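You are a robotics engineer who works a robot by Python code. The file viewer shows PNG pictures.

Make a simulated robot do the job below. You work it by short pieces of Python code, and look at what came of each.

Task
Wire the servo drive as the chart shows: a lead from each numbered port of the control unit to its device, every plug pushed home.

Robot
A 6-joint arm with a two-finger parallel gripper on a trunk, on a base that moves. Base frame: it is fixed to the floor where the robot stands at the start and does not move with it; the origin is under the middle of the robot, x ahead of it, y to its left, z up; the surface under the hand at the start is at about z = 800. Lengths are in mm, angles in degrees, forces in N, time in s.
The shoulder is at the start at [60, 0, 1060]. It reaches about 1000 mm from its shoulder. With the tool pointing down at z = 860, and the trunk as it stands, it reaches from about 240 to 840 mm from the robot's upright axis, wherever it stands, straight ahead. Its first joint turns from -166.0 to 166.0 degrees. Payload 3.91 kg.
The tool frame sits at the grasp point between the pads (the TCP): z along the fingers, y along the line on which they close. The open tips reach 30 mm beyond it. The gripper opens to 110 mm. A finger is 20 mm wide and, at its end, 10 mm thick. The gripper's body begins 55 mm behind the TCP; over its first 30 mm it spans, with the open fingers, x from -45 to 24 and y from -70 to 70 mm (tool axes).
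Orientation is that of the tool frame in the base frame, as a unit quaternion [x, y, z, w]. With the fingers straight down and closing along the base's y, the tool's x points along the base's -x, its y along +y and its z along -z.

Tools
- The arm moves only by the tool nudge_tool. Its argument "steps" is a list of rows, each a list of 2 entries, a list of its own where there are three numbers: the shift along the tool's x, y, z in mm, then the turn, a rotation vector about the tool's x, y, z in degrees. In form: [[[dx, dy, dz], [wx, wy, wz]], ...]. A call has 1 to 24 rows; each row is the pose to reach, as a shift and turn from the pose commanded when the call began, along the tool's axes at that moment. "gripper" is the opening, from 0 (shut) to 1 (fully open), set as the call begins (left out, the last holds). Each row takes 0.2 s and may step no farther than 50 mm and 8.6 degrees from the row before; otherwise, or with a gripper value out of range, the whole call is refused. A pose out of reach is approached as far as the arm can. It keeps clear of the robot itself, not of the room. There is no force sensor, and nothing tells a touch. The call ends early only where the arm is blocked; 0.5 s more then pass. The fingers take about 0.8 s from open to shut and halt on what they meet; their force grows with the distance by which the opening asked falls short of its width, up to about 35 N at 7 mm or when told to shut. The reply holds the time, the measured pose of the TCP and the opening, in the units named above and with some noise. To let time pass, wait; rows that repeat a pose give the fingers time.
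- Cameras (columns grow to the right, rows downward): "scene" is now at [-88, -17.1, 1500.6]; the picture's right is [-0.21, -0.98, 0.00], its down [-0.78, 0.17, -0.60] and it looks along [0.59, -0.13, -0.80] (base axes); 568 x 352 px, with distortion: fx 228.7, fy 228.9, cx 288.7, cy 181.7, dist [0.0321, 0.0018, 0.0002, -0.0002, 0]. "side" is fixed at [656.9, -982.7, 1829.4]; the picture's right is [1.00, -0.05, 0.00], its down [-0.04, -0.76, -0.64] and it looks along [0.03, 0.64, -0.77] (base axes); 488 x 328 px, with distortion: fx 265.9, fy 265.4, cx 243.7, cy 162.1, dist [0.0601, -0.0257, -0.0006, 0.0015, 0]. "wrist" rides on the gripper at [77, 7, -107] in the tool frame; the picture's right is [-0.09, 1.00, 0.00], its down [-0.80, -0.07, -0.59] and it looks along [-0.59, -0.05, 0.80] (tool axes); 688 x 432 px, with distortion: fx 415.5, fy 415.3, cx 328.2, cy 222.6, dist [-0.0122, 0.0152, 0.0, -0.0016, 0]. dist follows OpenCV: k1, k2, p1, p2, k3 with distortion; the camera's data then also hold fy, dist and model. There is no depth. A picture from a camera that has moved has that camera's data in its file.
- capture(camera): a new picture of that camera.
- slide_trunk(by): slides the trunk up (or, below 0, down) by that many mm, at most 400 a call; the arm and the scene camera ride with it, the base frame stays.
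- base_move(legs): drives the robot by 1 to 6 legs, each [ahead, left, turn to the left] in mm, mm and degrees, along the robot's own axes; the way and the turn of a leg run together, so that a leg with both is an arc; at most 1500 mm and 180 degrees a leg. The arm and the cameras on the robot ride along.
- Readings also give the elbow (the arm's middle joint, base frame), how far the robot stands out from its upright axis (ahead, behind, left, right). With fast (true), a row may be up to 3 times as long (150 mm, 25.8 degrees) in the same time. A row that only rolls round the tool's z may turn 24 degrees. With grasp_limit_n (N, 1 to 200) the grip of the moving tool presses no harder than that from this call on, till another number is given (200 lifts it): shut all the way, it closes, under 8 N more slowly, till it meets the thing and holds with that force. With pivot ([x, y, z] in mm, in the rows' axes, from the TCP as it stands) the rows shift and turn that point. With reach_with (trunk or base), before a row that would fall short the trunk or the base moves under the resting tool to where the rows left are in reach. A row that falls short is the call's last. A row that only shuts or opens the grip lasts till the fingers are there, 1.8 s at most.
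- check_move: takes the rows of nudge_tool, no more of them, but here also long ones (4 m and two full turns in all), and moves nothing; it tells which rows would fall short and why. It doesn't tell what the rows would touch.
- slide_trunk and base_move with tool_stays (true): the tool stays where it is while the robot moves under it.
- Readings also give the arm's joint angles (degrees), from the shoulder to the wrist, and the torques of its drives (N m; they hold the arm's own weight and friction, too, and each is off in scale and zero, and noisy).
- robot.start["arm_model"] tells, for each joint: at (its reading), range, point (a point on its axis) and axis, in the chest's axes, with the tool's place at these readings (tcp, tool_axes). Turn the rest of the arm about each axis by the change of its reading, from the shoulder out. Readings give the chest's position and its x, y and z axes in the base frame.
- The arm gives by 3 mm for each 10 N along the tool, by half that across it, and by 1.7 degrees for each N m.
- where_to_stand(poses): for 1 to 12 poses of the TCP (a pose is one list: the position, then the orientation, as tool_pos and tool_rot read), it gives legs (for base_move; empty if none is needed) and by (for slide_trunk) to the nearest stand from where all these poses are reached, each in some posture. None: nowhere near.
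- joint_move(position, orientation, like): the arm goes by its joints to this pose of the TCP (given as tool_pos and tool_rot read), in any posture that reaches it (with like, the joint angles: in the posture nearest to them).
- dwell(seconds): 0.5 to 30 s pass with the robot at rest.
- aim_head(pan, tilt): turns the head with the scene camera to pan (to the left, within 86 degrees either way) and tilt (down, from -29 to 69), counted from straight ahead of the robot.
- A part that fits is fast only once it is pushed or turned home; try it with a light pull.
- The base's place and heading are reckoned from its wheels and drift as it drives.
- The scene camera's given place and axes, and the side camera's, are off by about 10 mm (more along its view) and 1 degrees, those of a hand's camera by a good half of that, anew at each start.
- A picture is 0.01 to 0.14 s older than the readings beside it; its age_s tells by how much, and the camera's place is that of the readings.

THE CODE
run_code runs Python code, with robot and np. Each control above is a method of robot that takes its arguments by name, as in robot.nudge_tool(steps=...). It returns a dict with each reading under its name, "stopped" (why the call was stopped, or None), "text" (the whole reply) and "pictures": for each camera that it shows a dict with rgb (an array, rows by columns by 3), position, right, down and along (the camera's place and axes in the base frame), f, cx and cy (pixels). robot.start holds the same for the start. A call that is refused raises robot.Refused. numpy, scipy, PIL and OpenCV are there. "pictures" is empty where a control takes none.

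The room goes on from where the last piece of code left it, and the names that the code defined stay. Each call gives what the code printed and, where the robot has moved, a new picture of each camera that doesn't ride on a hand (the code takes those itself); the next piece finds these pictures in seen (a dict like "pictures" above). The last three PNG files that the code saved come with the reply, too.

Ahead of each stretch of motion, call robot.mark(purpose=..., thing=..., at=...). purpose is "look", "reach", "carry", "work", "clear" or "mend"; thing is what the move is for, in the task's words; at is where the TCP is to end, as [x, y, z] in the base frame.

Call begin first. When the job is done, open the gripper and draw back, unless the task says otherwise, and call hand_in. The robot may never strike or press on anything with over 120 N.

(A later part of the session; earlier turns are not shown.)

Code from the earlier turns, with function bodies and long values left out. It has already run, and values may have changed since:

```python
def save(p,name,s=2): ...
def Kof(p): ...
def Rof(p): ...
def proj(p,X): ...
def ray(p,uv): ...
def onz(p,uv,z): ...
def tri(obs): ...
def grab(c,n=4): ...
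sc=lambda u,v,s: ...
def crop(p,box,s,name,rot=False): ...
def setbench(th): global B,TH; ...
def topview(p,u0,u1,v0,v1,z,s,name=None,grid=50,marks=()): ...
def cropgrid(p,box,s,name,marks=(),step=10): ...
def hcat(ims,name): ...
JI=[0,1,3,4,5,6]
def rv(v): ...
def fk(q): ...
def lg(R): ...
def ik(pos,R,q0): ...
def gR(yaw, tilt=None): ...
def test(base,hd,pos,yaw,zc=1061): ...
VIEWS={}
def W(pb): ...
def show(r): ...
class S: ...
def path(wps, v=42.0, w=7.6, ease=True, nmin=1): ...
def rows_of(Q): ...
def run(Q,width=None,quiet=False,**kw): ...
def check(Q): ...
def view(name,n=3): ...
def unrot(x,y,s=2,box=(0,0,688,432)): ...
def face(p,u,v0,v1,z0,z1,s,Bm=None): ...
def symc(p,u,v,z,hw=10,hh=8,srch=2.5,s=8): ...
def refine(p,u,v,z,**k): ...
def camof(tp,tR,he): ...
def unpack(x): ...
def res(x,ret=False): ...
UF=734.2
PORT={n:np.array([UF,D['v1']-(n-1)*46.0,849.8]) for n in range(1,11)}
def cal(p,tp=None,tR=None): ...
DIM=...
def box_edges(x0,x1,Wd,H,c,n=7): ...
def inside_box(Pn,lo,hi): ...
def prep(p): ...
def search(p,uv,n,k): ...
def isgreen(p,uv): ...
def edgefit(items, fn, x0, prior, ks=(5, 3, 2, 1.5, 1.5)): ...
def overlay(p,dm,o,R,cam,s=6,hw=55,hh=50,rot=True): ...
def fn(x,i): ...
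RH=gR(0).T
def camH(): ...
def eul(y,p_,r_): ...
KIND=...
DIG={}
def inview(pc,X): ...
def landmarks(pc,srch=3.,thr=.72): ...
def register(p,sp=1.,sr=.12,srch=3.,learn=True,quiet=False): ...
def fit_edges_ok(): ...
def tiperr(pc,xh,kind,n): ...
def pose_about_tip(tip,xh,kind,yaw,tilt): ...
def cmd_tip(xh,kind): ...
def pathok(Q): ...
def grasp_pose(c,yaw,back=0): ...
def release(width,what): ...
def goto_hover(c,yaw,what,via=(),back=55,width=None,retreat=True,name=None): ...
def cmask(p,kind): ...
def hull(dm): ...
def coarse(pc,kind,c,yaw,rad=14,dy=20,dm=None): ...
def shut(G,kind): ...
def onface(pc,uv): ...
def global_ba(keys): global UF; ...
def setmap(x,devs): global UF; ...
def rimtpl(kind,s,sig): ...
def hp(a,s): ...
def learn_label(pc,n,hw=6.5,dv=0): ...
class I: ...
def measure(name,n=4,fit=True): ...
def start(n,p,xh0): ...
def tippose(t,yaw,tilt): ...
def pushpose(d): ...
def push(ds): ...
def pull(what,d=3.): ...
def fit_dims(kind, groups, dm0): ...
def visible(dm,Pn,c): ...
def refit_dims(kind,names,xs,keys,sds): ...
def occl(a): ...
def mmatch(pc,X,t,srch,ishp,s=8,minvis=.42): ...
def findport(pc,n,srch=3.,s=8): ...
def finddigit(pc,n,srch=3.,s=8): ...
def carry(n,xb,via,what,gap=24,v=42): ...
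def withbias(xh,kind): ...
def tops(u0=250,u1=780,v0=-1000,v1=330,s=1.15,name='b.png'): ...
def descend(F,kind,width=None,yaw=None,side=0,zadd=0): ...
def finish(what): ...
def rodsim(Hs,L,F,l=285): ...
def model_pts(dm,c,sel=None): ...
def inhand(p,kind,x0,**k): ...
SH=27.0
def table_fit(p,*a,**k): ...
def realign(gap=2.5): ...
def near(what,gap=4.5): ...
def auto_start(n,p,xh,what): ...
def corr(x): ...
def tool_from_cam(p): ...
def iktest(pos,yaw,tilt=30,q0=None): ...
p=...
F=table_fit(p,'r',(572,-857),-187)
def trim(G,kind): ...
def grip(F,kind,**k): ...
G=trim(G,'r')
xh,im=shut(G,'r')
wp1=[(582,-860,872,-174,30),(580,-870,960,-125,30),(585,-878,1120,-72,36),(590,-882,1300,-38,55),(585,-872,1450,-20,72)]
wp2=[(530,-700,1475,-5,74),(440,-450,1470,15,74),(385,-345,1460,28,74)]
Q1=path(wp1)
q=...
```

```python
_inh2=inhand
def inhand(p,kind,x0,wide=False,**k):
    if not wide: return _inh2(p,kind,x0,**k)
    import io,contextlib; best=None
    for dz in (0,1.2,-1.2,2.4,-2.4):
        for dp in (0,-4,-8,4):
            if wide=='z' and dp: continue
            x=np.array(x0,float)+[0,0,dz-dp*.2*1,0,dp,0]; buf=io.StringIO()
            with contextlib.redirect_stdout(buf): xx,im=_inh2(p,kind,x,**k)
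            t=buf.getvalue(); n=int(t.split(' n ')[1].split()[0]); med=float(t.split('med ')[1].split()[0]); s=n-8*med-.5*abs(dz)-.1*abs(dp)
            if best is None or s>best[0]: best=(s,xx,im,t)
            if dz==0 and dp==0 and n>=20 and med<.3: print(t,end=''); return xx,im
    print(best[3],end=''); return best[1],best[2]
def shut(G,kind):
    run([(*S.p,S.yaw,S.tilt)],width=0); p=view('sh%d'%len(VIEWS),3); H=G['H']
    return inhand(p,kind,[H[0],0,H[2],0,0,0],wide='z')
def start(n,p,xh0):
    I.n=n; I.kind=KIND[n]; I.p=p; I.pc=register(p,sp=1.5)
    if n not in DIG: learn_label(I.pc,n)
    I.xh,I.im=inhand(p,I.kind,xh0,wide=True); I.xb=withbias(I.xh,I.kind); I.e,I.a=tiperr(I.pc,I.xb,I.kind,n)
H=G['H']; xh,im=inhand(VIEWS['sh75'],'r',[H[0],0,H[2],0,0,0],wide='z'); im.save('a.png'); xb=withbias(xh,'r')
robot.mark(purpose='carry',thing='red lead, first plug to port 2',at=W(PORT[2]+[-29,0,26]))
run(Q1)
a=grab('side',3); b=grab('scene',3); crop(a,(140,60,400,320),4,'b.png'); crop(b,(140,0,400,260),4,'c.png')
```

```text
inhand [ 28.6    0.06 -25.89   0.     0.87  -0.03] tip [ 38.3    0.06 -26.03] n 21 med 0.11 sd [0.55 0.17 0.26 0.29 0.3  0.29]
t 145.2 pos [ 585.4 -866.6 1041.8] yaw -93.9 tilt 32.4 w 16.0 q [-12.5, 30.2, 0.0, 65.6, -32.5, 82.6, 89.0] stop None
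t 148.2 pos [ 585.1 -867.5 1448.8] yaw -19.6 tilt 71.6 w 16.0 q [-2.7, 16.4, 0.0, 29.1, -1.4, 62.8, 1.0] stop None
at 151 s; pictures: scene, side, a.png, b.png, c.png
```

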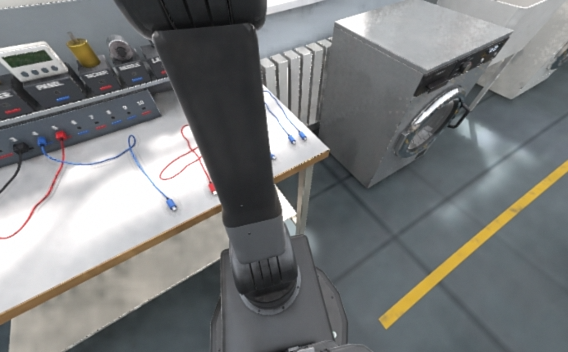

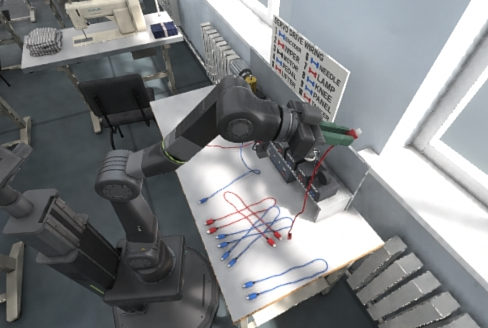

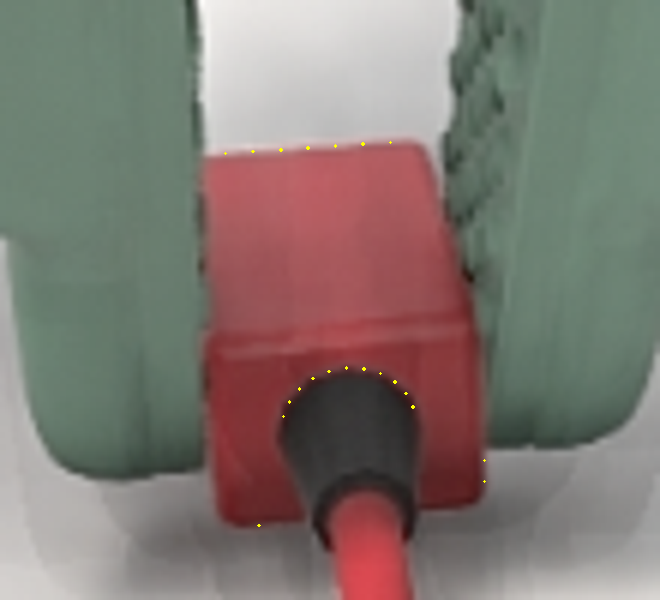

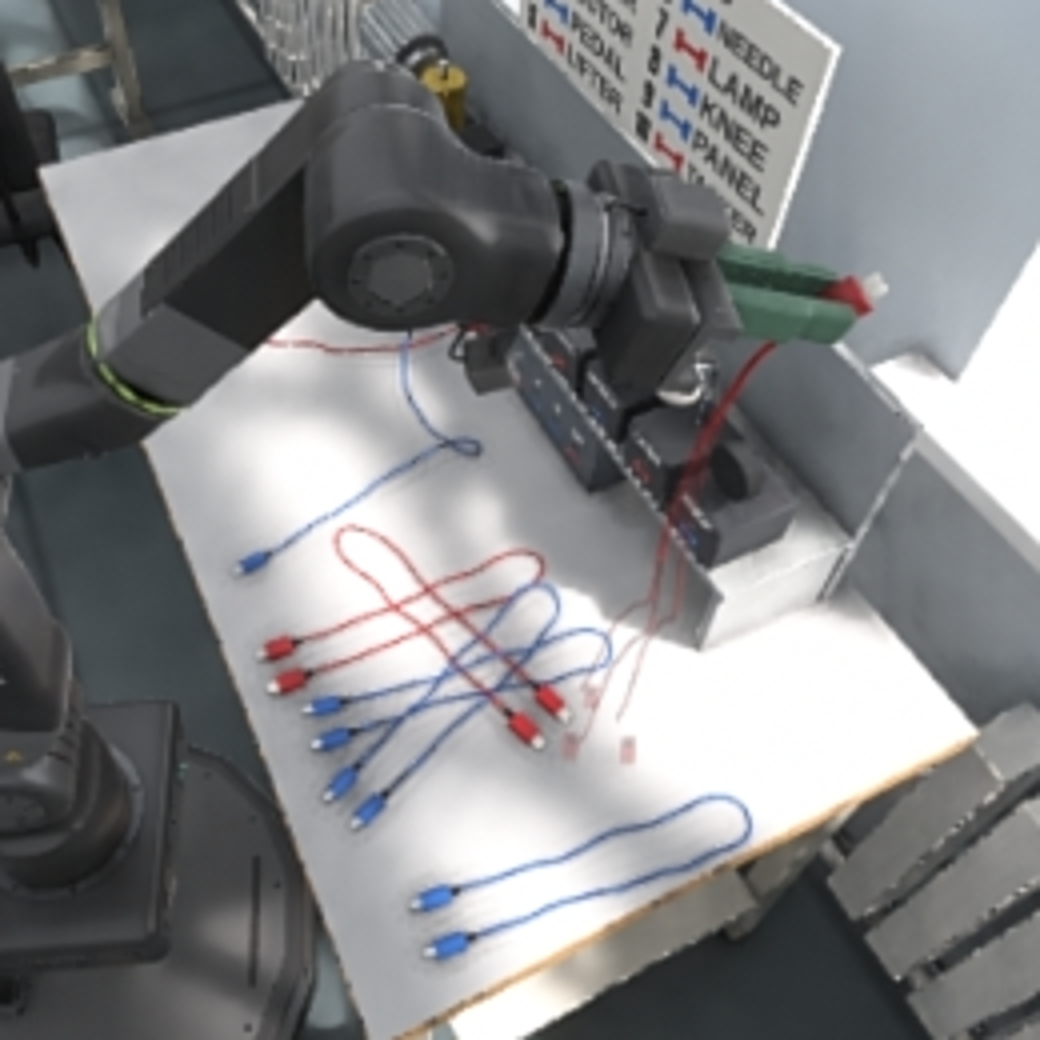

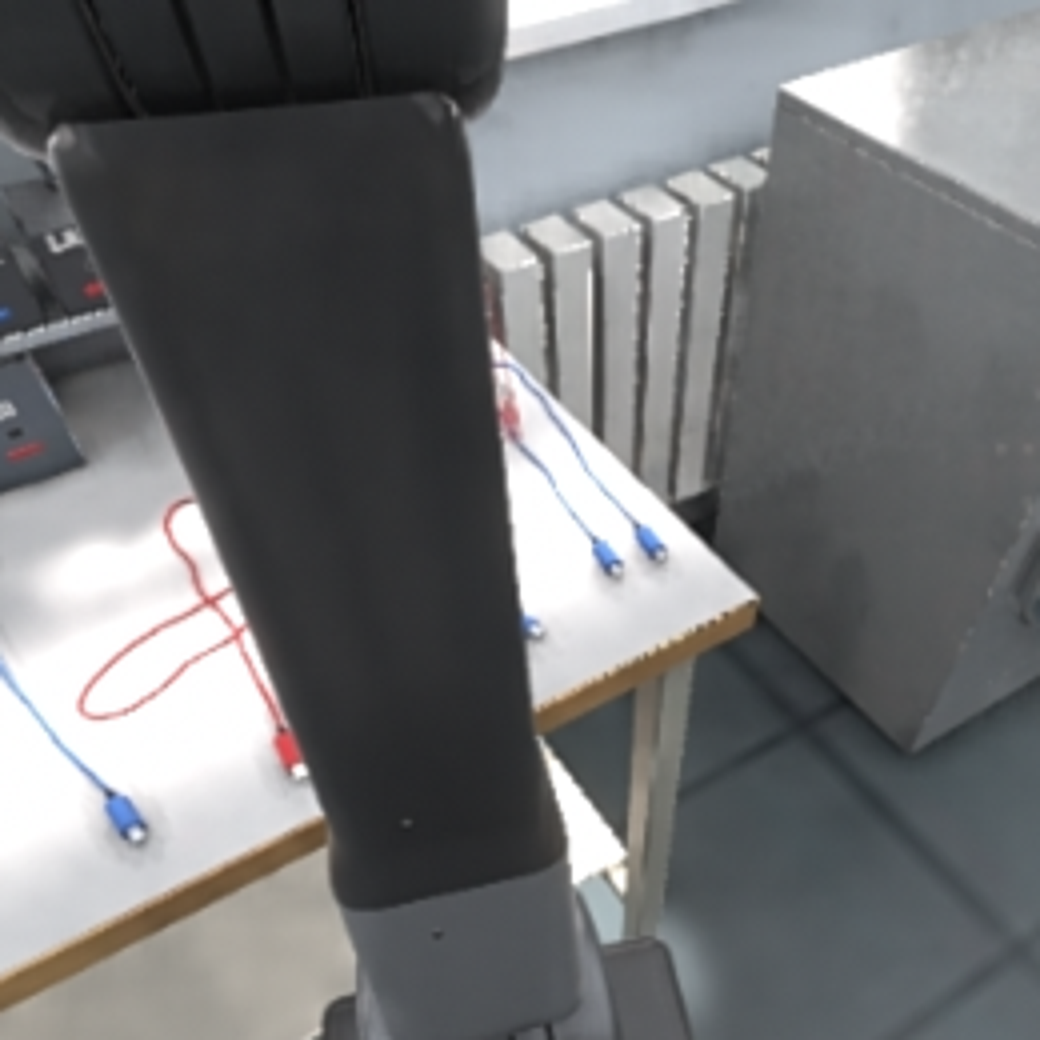

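```python
a=robot.capture(camera='side')['pictures']['side']; 
wp=[(520,-720,1465,5,74),(435,-500,1455,40,74),(420,-385,1410,62,72),(425,-320,1320,66,66),(440,-220,1190,58,54),(500,-175,1060,36,40),(580,-172,950,12,31)]
Q=path(wp,v=36); print(pathok(Q))
q=np.array(S.r['joint angles'])[JI]
for a in Q[::3]:
    q,e=iktest(a[:3],a[3],a[4],q); print(np.round(a),np.round(q),round(e,1))
```

```text
rows 32 end q [-75.  41.  62. -24.  55.  51.] margin [ 85.  77.  29. 128.  46. 121.] minJ5 45 OK
True
[ 578. -856. 1453.  -17.   72.] [-4. 15. 31.  0. 62. -0.] 0.0
[ 536. -758. 1464.   -1.   74.] [-9.  5. 38. 12. 64. -9.] 0.0
[ 494. -660. 1464.   14.   74.] [-17.  -1.  43.  20.  67. -14.] 0.0
[ 452. -561. 1460.   30.   74.] [-30.  -6.  47.  22.  68. -15.] 0.0
[ 428. -459. 1446.   48.   74.] [-42.  -5.  48.  28.  68. -20.] 0.0
[ 420. -367. 1393.   63.   71.] [-52.  -2.  53.  34.  66. -27.] 0.0
[ 426. -308. 1305.   66.   65.] [-61.   0.  63.  28.  58. -28.] 0.0
[ 435. -240. 1223.   61.   57.] [-73.   6.  69.  11.  48. -13.] 0.0
[ 461. -193. 1131.   50.   48.] [-78.  15.  73.  -7.  45.  10.] 0.0
[ 512. -174. 1040.   32.   38.] [-78.  27.  70. -20.  49.  33.] 0.0
[ 572. -172.  959.   14.   32.] [-75.  39.  63. -24.  55.  49.] 0.0
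at 155 s; pictures: none, as the robot has not moved
```

```python
p=carry(2,xb,wp,'red lead, first plug to port 2',v=38)
start(2,p,xh); I.im.save('a.png'); crop(p,(0,0,688,432),2,'c.png',True); tops(v0=-1000,v1=100,s=1.3)
```

```text
rows 34 end q [-69.  55.  48. -26.  58.  58.] margin [ 85.  63.  29. 129.  46. 113.] minJ5 45 OK
t 159.4 pos [ 422.3 -327.7 1341.3] yaw 65.8 tilt 67.3 w 16.0 q [-56.2, -1.1, 0.0, 58.7, 32.3, 62.3, -29.3] stop None
t 163.9 pos [ 666.2 -163.8  875.8] yaw 0.7 tilt 29.6 w 15.9 q [-69.3, 54.5, 0.0, 49.0, -25.5, 58.0, 57.7] stop None
pre_2 cam-derived minus cmd [-2.46 -0.68 -0.21] [-0.09  0.34  0.42]
reg [('1d', 0.99), ('2', 0.94), ('2d', 0.99), ('4d', 0.99), ('5d', 0.99)] max res px 0.14 shift [-1.8   0.45  0.12] [ 0.04 -0.01 -0.02]
inhand [ 28.32  -0.01 -25.93   0.01   0.74  -0.1 ] tip [ 38.02  -0.01 -26.05] n 21 med 0.08 sd [0.56 0.17 0.26 0.29 0.3  0.29]
tip - port [-28.7    0.94  -0.33] roll,pitch,yaw [-0.05  1.07  0.4 ] act-cmd [-4.26 -0.23 -0.09]
at 164 s; pictures: scene, side, a.png, c.png, b.png
```

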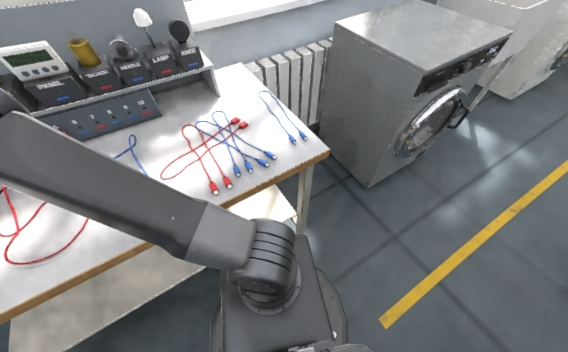

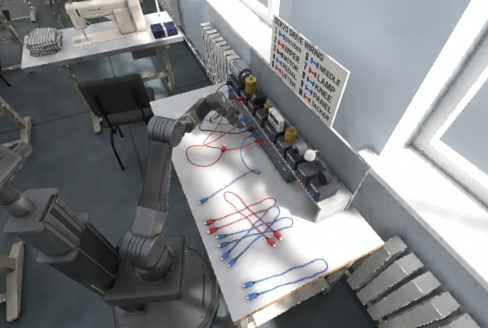

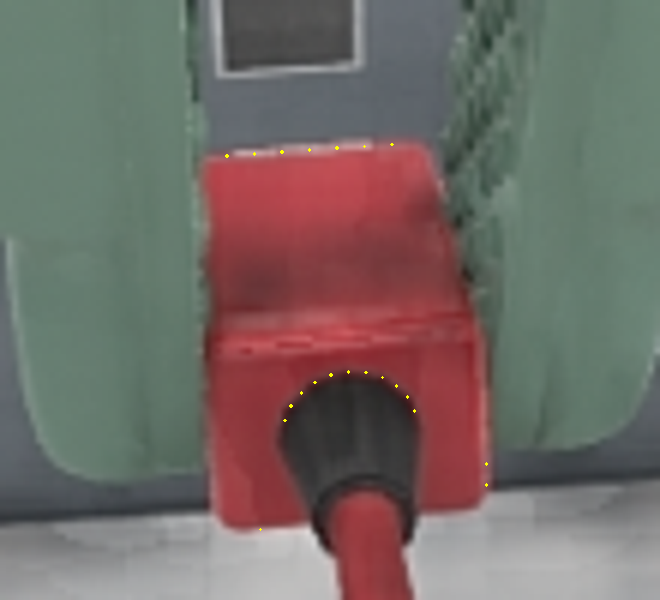

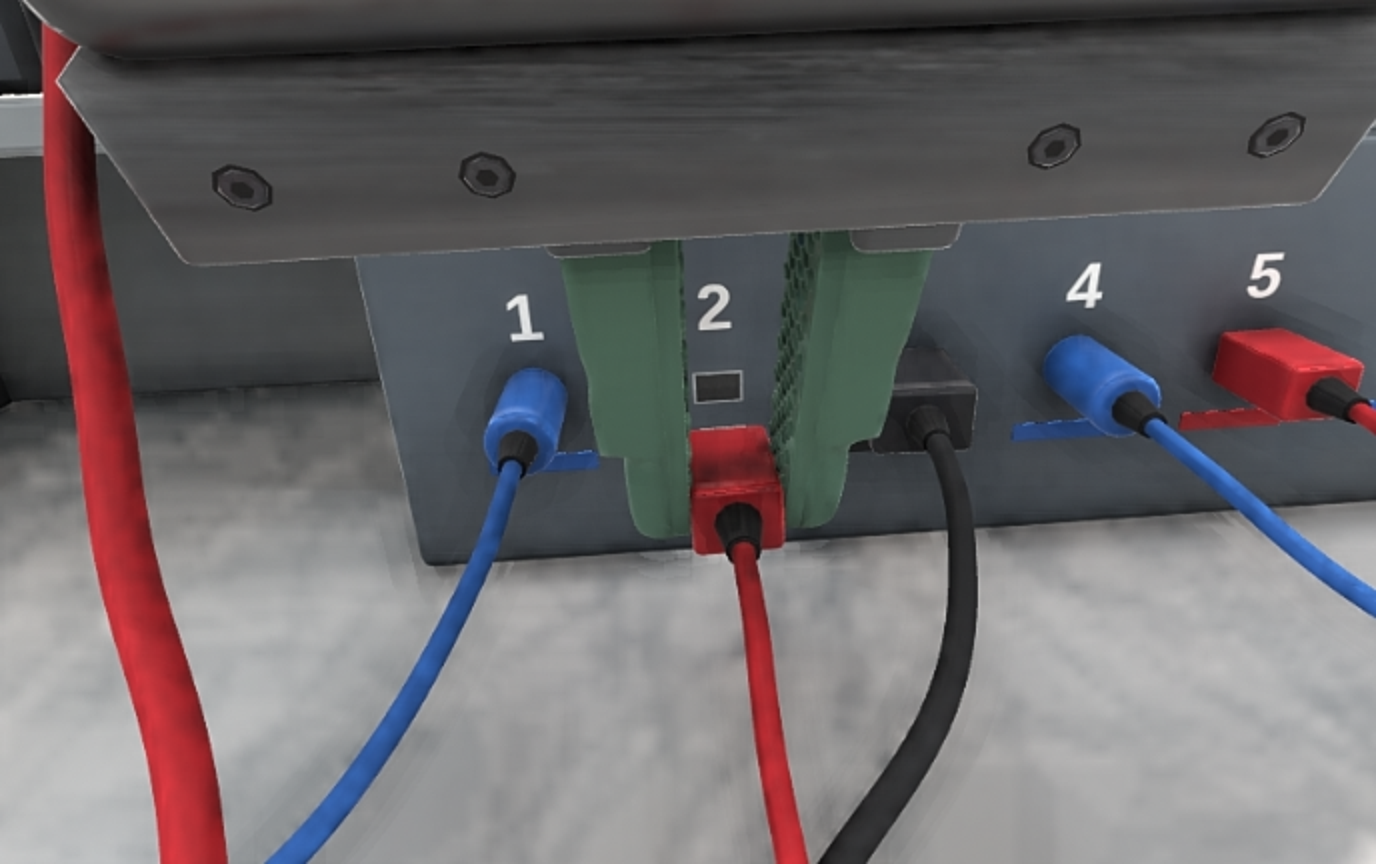

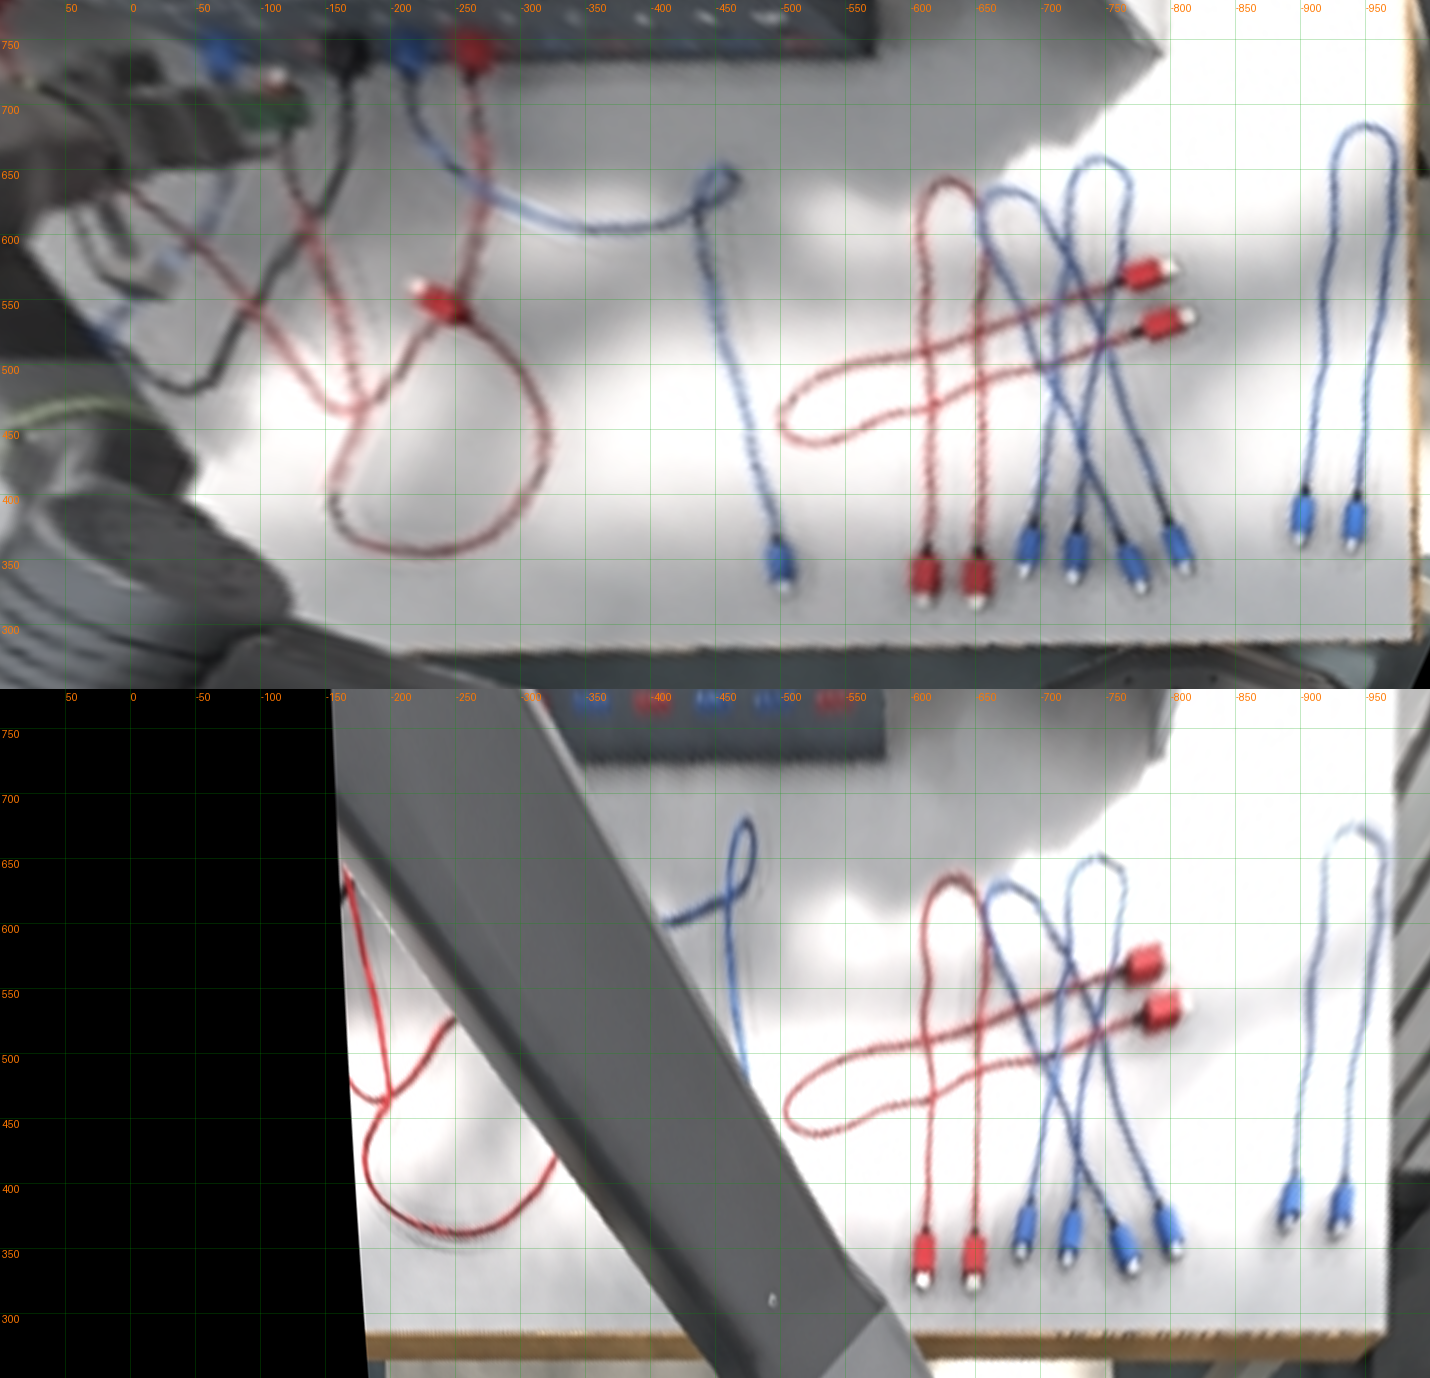

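```python
OFF0=np.array([-2.,0,-.1])
auto_start(2,p,xh,'red lead, push plug home in port 2')
finish('red lead, light pull at port 2'); tiperr(I.pc,withbias(I.last,'r'),'r',I.n)
crop(grab('side',6),(180,115,260,175),14,'b.png')
```

```text
reg [('1d', 0.99), ('2', 0.94), ('2d', 0.99), ('4d', 0.99), ('5d', 0.99)] max res px 0.14 shift [-1.8   0.45  0.12] [ 0.04 -0.01 -0.02]
inhand [ 28.32  -0.01 -25.93   0.01   0.74  -0.1 ] tip [ 38.02  -0.01 -26.05] n 21 med 0.08 sd [0.56 0.17 0.26 0.29 0.3  0.29]
tip - port [-28.7    0.94  -0.33] roll,pitch,yaw [-0.05  1.07  0.4 ] act-cmd [-4.26 -0.23 -0.09]
t 165.2 pos [ 689.6 -164.6  875. ] yaw 0.1 tilt 30.8 w 15.9 q [-68.0, 56.7, 0.0, 45.2, -25.7, 58.4, 56.7] stop None
near_2 cam-derived minus cmd [-1.92 -1.01 -0.15] [0.24 0.29 0.02]
reg [('1d', 0.99), ('2d', 0.99), ('3d', 0.98), ('4d', 0.99), ('5d', 0.99)] max res px 0.12 shift [-1.55  1.01  0.2 ] [-0.   -0.    0.03]
inhand [ 28.13   0.03 -25.83   0.01   0.79  -0.17] tip [ 37.83   0.03 -25.97] n 21 med 0.08 sd [0.56 0.17 0.26 0.29 0.3  0.29]
tip - port [-5.27 -0.04  0.18] roll,pitch,yaw [ 0.24 -0.04 -0.16] act-cmd [-3.47 -0.01  0.05]
torq [-0.19, -29.68, 0.19, -8.92, -1.31, -0.35, -0.03]
tip - port [-5.46 -0.01  0.26] roll,pitch,yaw [ 0.24  0.01 -0.16] act-cmd [-3.47 -0.01  0.05]
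t 166.4 pos [ 700.8 -163.8  875.7] yaw 0.2 tilt 31.1 w 15.9 q [-67.4, 58.3, 0.0, 42.1, -25.5, 59.4, 55.4] stop None
push_2_11 cam-derived minus cmd [-5.79  0.44  2.41] [-0.01  0.68  0.03]
reg [('1d', 0.99), ('2d', 0.98), ('3d', 0.98), ('4d', 0.99)] max res px 0.08 shift [-2.08 -0.04 -1.06] [-0.    0.01 -0.01]
inhand [ 28.24  -0.   -25.4    0.01  -0.61  -0.21] tip [ 37.94  -0.   -25.3 ] n 21 med 0.10 sd [0.55 0.17 0.26 0.29 0.31 0.29]
tip - port [6.42 0.45 0.06] roll,pitch,yaw [-0.01 -0.32 -0.18] act-cmd [-7.88  0.4   1.36]
torq [3.83, -28.85, 0.26, -11.2, -2.21, -1.59, -0.12]
t 167.2 pos [ 704.  -164.4  875. ] yaw -0.1 tilt 30.6 w 15.9 q [-67.1, 59.4, 0.0, 40.0, -24.9, 60.9, 54.5] stop None
push_2_23 cam-derived minus cmd [-15.39  -0.27   3.21] [-0.27  2.09 -0.03]
reg [('1d', 0.99), ('2d', 0.98), ('3d', 0.98), ('4d', 0.98)] max res px 0.09 shift [-2.11  0.64  0.32] [-0.02 -0.   -0.02]
inhand [ 28.2   -0.02 -25.44   0.01  -0.45  -0.21] tip [ 37.9   -0.02 -25.36] n 21 med 0.10 sd [0.56 0.17 0.26 0.29 0.31 0.29]
tip - port [8.18 0.48 0.08] roll,pitch,yaw [-0.31  0.18 -0.24] act-cmd [-17.5    0.37   3.53]
torq [10.43, -26.68, 0.18, -15.66, -4.36, -5.55, -0.13]
Traceback (most recent call last):
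  File "code69", line 4, in <module>
    finish('red lead, light pull at port 2'); tiperr(I.pc,withbias(I.last,'r'),'r',I.n)
    ~~~~~~^^^^^^^^^^^^^^^^^^^^^^^^^^^^^^^^^^
  File "code44", line 5, in finish
    if I.e[0]<9.3: I.im.save('a.png'); raise RuntimeError('not home')
                                       ^^^^^^^^^^^^^^^^^^^^^^^^^^^^^^
RuntimeError: not home
at 167 s; pictures: scene, side, b.png, a.png
```

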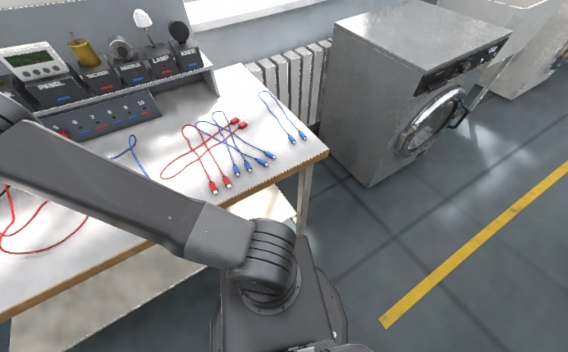

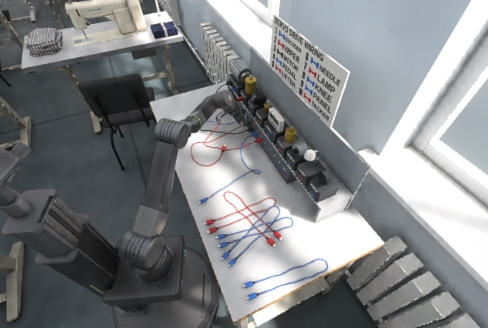

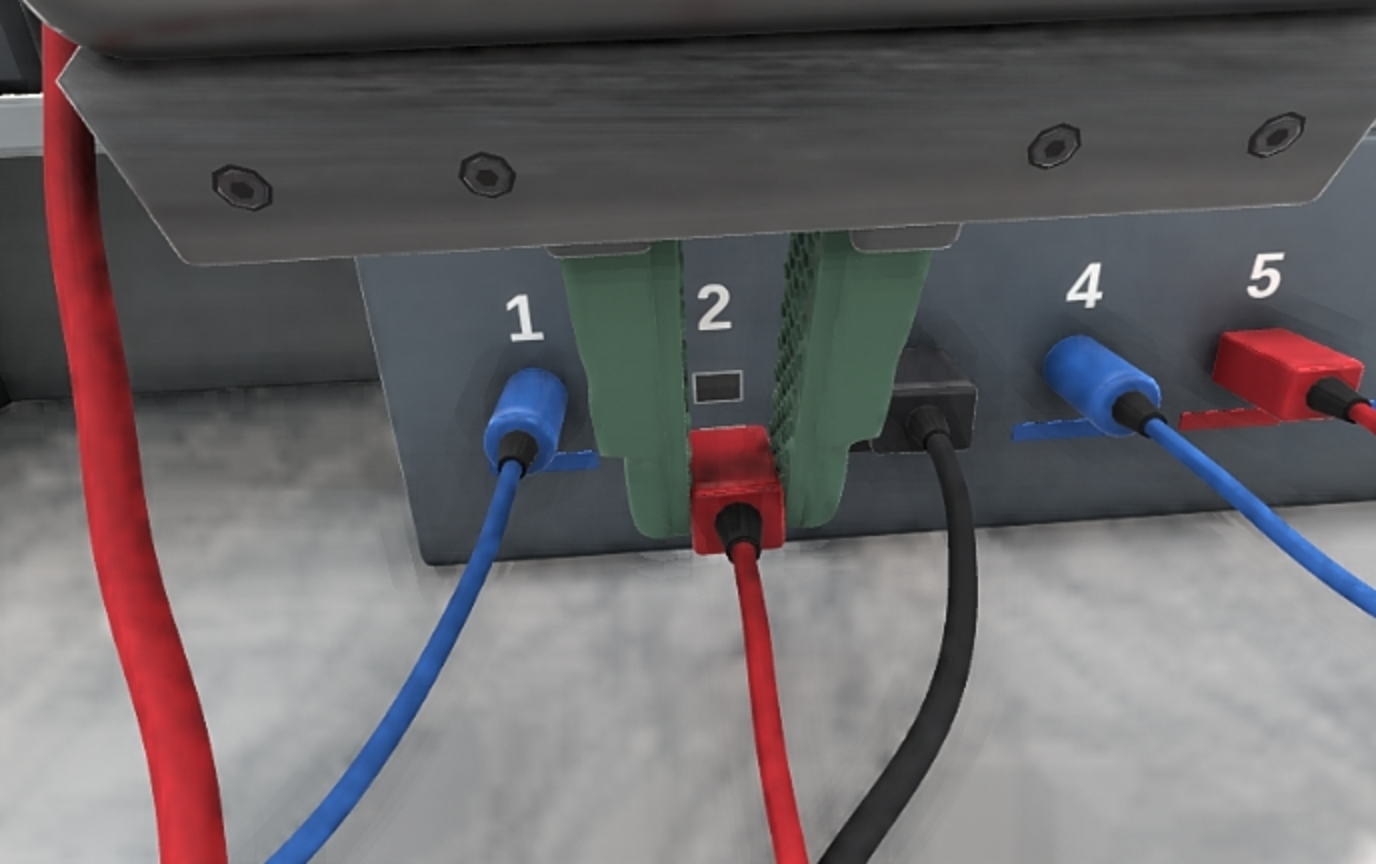

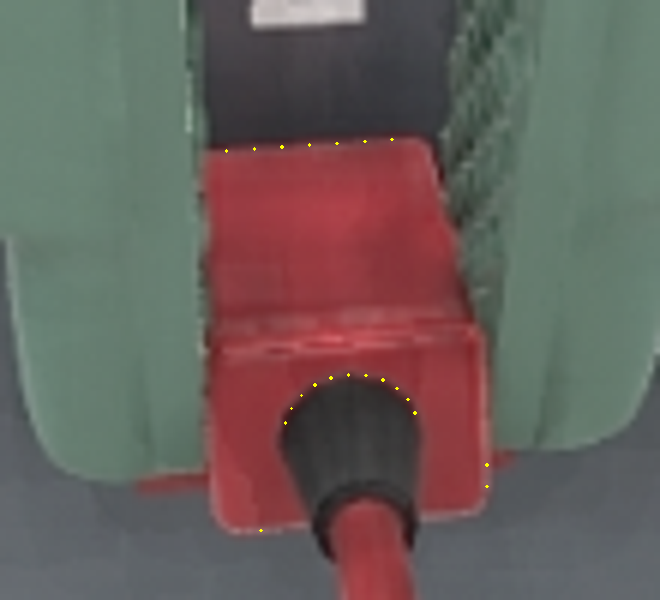

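```python
import io,contextlib
def gap(p,n,xh):
    kind=KIND[n]; dm=DIM[kind]
    with contextlib.redirect_stdout(io.StringIO()):
        pc=register(p,learn=False); xx,_=inhand(p,kind,xh)
    e=xx[:3]+eul(*xx[3:6])@np.array([0,0,dm['H']/2]); X=pc['tp']+pc['tR']@RH@e; o=B.T@pc['position']; d=X-o
    X=o+d*(PORT[n][2]+dm['H']/2-o[2])/d[2]; return UF-X[0]
for k,n,x0 in [('push_5_11',5,[25.3,0,-25.7,0,0,0]),('push_5_23',5,[25.2,0,-25.6,0,0,0]),('pull_5',5,[25.2,0,-25.6,0,0,0]),('push_LIFTER_23','LIFTER',[27.1,0,-25,0,0,0]),('pull_LIFTER','LIFTER',[27.1,0,-25,0,0,0]),('push_2_11',2,I.last),('push_2_23',2,I.last),('pull_1',1,[26.4,0,-25.1,0,-1,0]),('pull_ENCODER','ENCODER',[26.2,0,-24.6,0,-1,0]),('pull_4',4,[26.2,0,-24.7,0,-2.5,0])]:
    print(k,round(gap(VIEWS[k],n,np.array(x0,float)),2))
```

```text
push_5_11 3.15
push_5_23 -0.67
pull_5 -0.69
push_LIFTER_23 -0.08
pull_LIFTER 0.03
push_2_11 2.13
push_2_23 0.21
pull_1 -0.8
pull_ENCODER -0.83
pull_4 -0.94
at 167 s; pictures: none, as the robot has not moved
```

```python
d0=I.e[0]; push([26,28]); print('advance',I.e[0]-d0,'gap',gap(I.p,2,I.last))
if I.e[0]-d0<.5: pull('red lead, light pull at port 2'); print('gap',gap(I.p,2,I.last))
crop(grab('side',6),(180,115,260,175),14,'b.png')
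```

```text
t 168.1 pos [ 707.1 -164.4  875.1] yaw -0.1 tilt 31.4 w 16.1 q [-67.1, 59.7, 0.0, 39.8, -25.7, 60.5, 54.9] stop None
push_2_28 cam-derived minus cmd [-16.78  -0.82   5.21] [-0.39  1.87 -0.19]
reg [('1d', 0.99), ('2d', 0.98), ('3d', 0.98), ('4d', 0.99)] max res px 0.08 shift [-2.14  1.07 -0.64] [ 0.02  0.01 -0.03]
inhand [ 27.14  -0.2  -26.51   0.05   0.61  -0.27] tip [ 36.84  -0.19 -26.61] n 21 med 0.19 sd [0.57 0.17 0.27 0.29 0.31 0.29]
tip - port [11.87  0.36  0.45] roll,pitch,yaw [-0.39 -0.64 -0.41] act-cmd [-18.92   0.25   4.57]
torq [13.1, -25.77, 0.23, -16.54, -4.76, -5.86, -0.05]
advance 3.6902049593132915 gap -0.3916678279426833
at 168 s; pictures: scene, side, b.png
```

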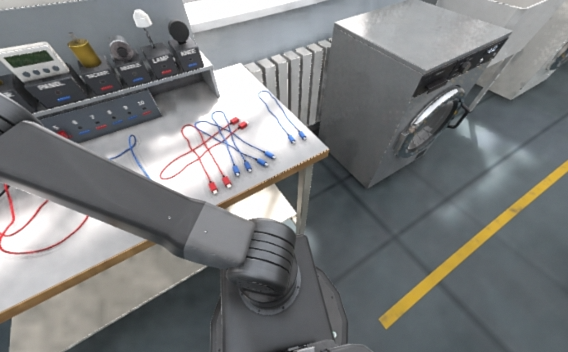

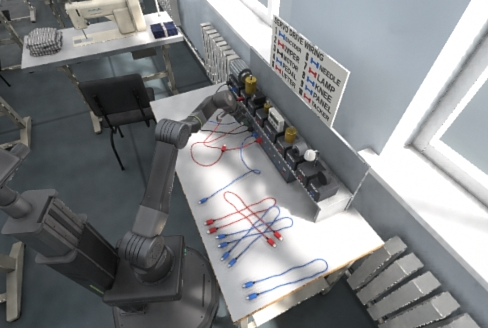

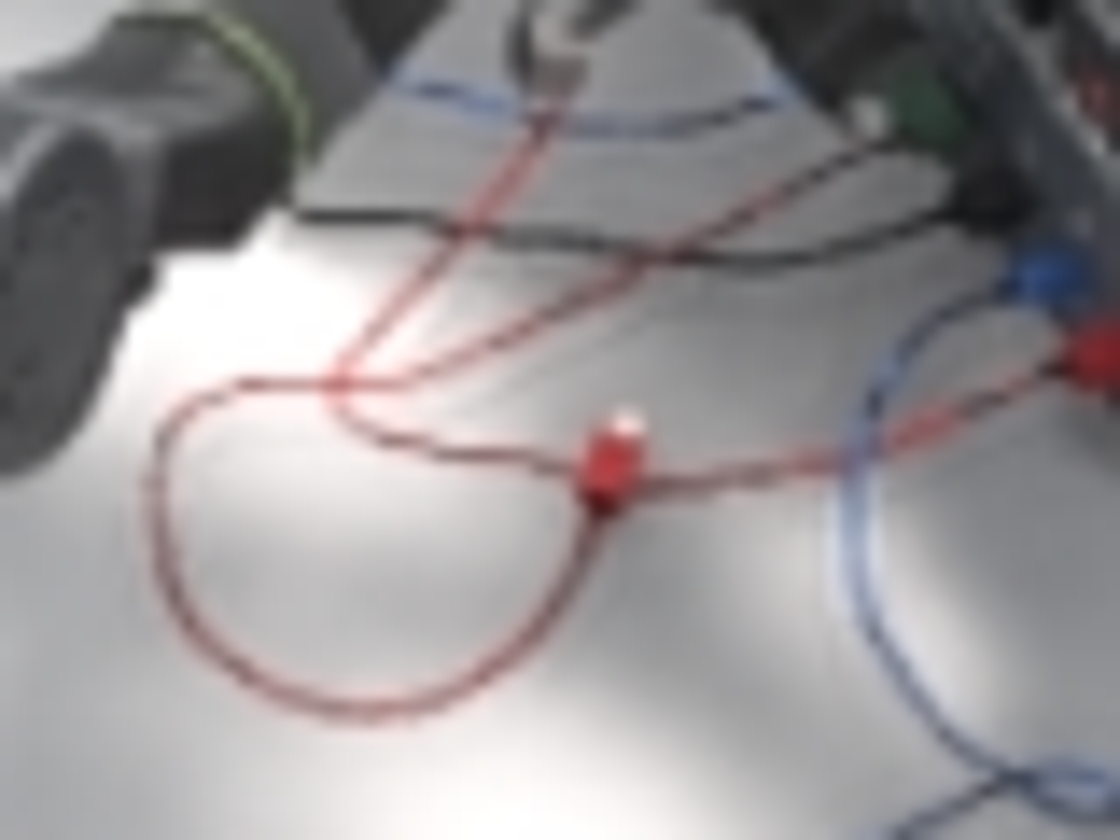

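```python
I.xh=I.last.copy()
pull('red lead, light pull at port 2',d=3.5); print('gap',gap(I.p,2,I.last)); I.im.save('a.png')
a=grab('side',8); topview(a,450,650,-350,-120,812,5,'b.png')
for z in (806,812,820): print(onz(a,[(180+625/14-.5,115+420/14-.5),(180+600/14-.5,115+500/14-.5)],z)@B)
```

```text
t 168.8 pos [ 707.2 -164.8  875.3] yaw 0.1 tilt 31.1 w 15.8 q [-67.3, 58.6, 0.0, 41.4, -25.5, 59.7, 55.1] stop None
pull_2 cam-derived minus cmd [ 2.3  -0.95  0.4 ] [ 0.06 -0.1   0.01]
reg [('1d', 0.99), ('2d', 0.98), ('3d', 0.98), ('4d', 0.99)] max res px 0.12 shift [-2.25  1.06 -0.59] [-0.06  0.01  0.  ]
inhand [ 26.78  -0.22 -26.49   0.06   0.77  -0.35] tip [ 36.48  -0.21 -26.62] n 21 med 0.15 sd [0.57 0.17 0.27 0.29 0.31 0.29]
tip - port [12.05  0.34  0.46] roll,pitch,yaw [ 0.   -0.38 -0.19] act-cmd [ 0.05  0.11 -0.2 ]
torq [-2.34, -29.85, 0.28, -7.75, -0.56, 0.77, -0.02]
PULL moved 0.19
gap -0.49467583651983205
[[ 560.597 -216.764  806.   ]
 [ 536.859 -251.4    806.   ]]
[[ 558.782 -222.265  812.   ]
 [ 535.184 -256.698  812.   ]]
[[ 556.362 -229.6    820.   ]
 [ 532.949 -263.762  820.   ]]
at 169 s; pictures: scene, side, a.png, b.png
```

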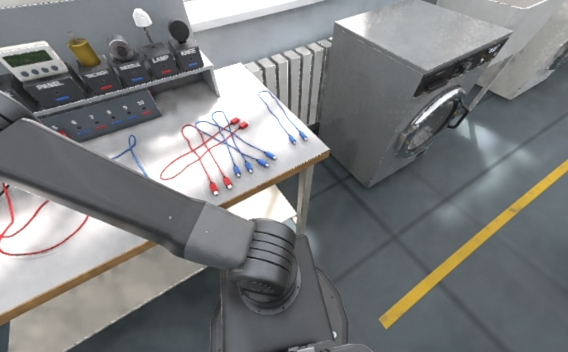

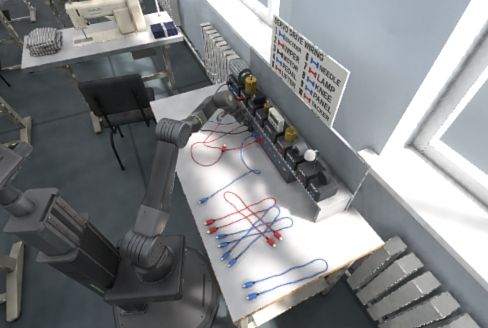

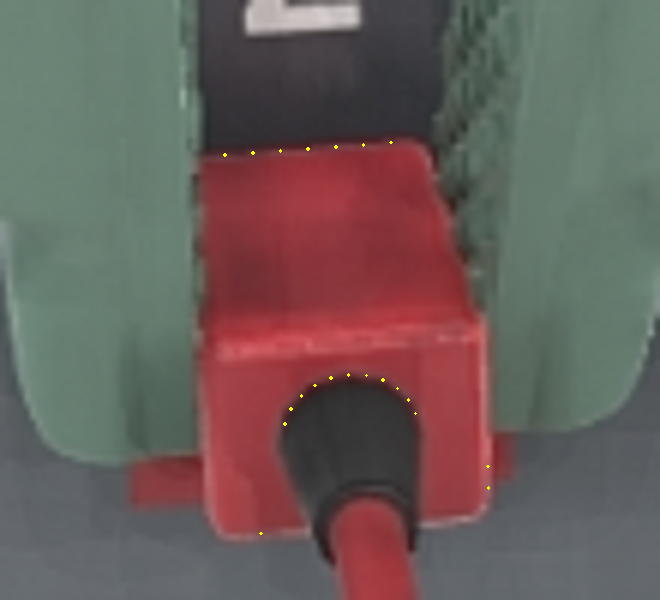

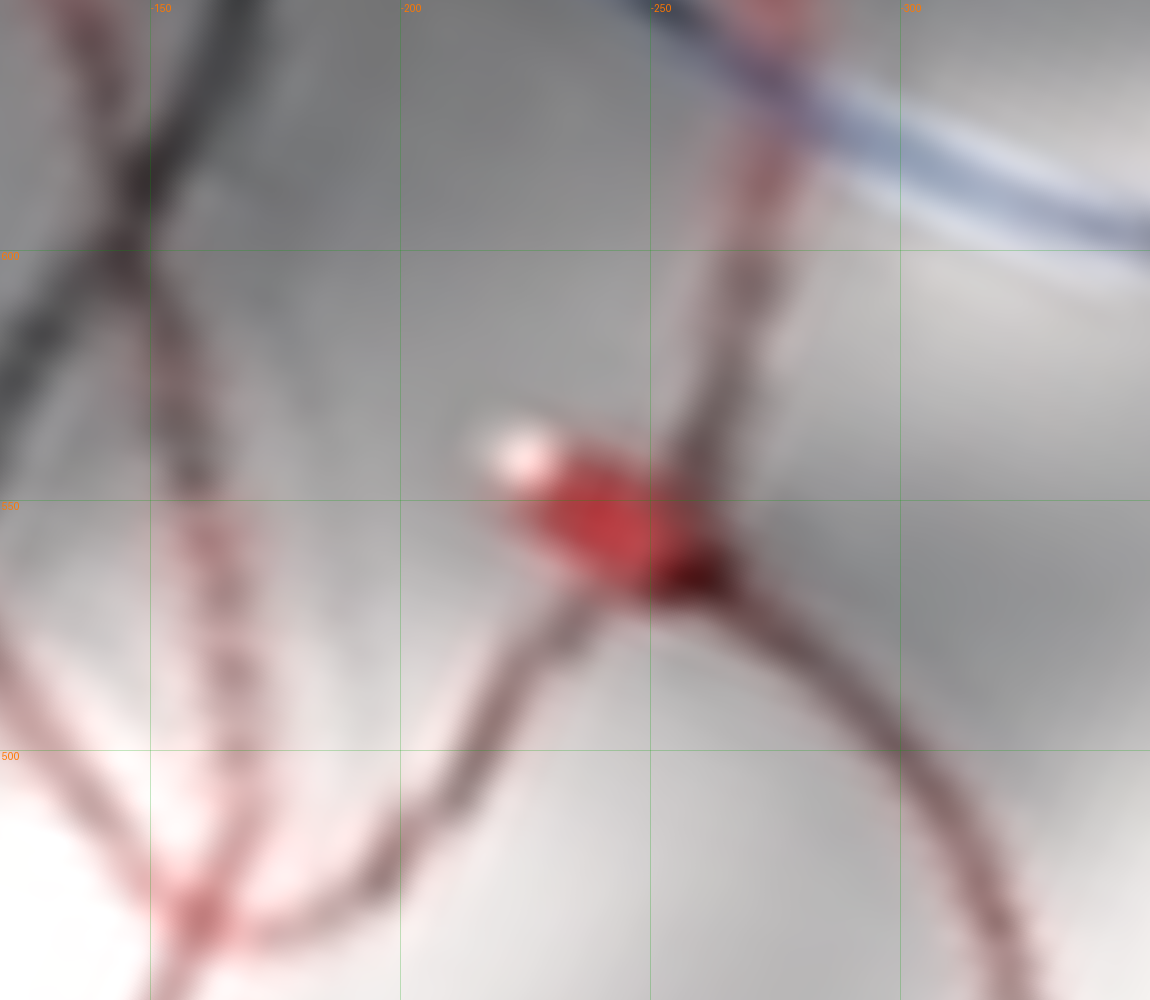

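```python
release(23,'red plug in port 2')
p=goto_hover((550,-247),58,'second plug of the red lead',via=[(600,-215,950,20,30)],back=62,width=27,name='r4_hov')
crop(p,(0,0,688,432),2,'b.png',True)
F=table_fit(p,'r',(550,-247),58,free=True); F['im'].save('a.png')
```

```text
rows 11 end q [-62.  29.  85.  14.  38. -26.] margin [ 94.  61.  40. 139.  52. 117.] minJ5 38 OK
t 172.3 pos [ 521.1 -277.6  887.2] yaw 58.3 tilt 29.9 w 26.8 q [-62.1, 28.7, 0.0, 85.1, 14.5, 38.3, -26.6] stop None
r4_hov cam-derived minus cmd [-3.38 -0.74  0.99] [0.19 0.27 0.19]
plug centre [ 550.98 -247.96  809.54   49.66   -5.75   -2.52] n 56 med 0.16 sd [0.7  0.98 0.86 0.27 0.63 0.76]
at 172 s; pictures: scene, side, b.png, a.png
```

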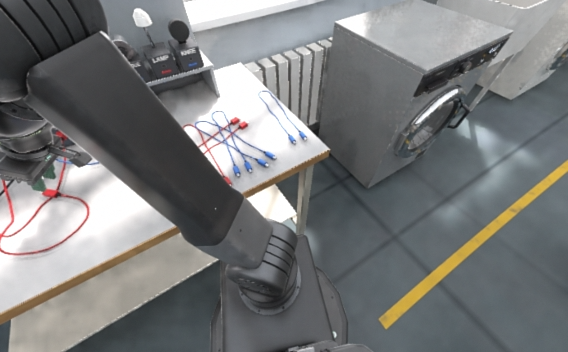

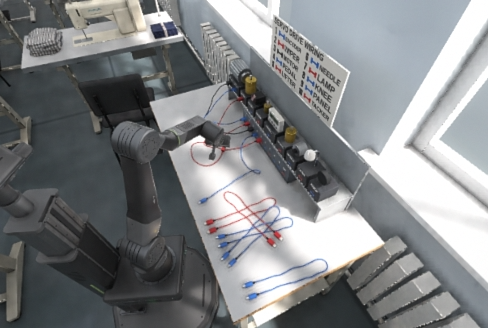

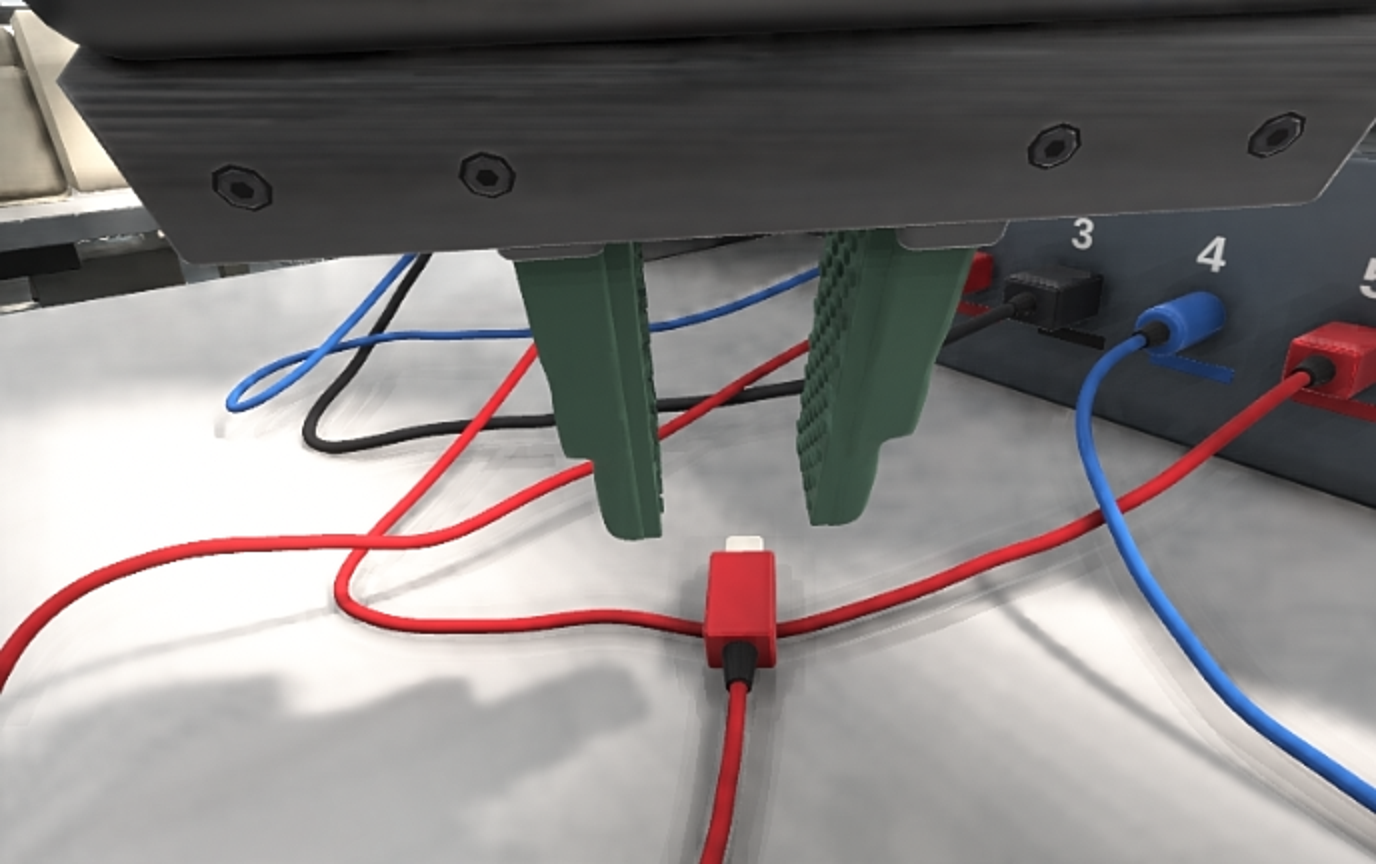

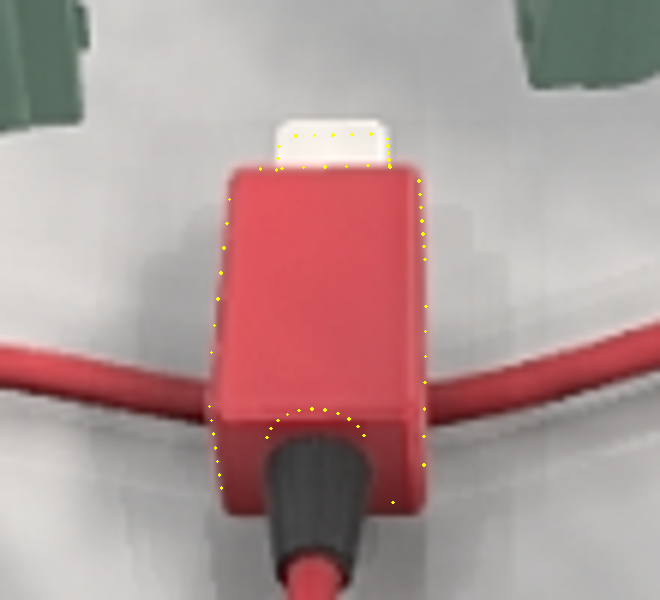

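```python
def free_fit(p,kind,x0s,pri=(3,3,2.5,5,6,5)):
    p['free']=True; pc=cal(p); dm=DIM[kind]; best=None
    def fn(x,i):
        R=eul(x[3],x[4],x[5]); return dm,B@(x[:3]+R[:,0]*dm['L']/2),B@R,pc
    for x0 in x0s:
        x,info=edgefit([pc],fn,np.array(x0,float),list(pri[:5])+[pri[5] if dm['t']=='box' else .01],ks=(5,3,2,1.5,1.5)); s=info['n']-30*info['med']
        print(np.round(x,1),info['n'],round(info['med'],2))
        if best is None or s>best[0]: best=(s,x,info)
    _,x,info=best; R=eul(*x[3:6]); Rh=pc['tR']@RH; o=Rh.T@(x[:3]+R[:,0]*dm['L']/2-pc['tp']); ang=np.degrees(lg(Rh.T@R)); print('best',np.round(x,2),np.round(info['sd'],2))
    return dict(x=x,pc=pc,im=overlay(pc,*fn(x,0)),H=np.r_[o,ang[2],ang[1],ang[0]],off=pc['tp']-S.p)
x=F['x']; F=free_fit(VIEWS['r4_hov'],'r',[[x[0]-.7,x[1]-.8,809.5,50,pt,0] for pt in (-9,-12,-15,-18)]); F['im'].save('a.png')
```

```text
[ 550.4 -248.8  809.6   49.9  -12.    -2.3] 61 0.12
[ 550.4 -248.8  809.6   49.9  -12.    -2.2] 61 0.13
[ 550.4 -248.8  809.6   49.9  -12.    -2.3] 61 0.13
[ 550.5 -248.7  809.5   49.9  -12.    -2.3] 61 0.12
best [ 550.42 -248.77  809.58   49.88  -11.98   -2.25] [0.58 0.8  0.72 0.22 0.49 0.7 ]
at 172 s; pictures: a.png
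```

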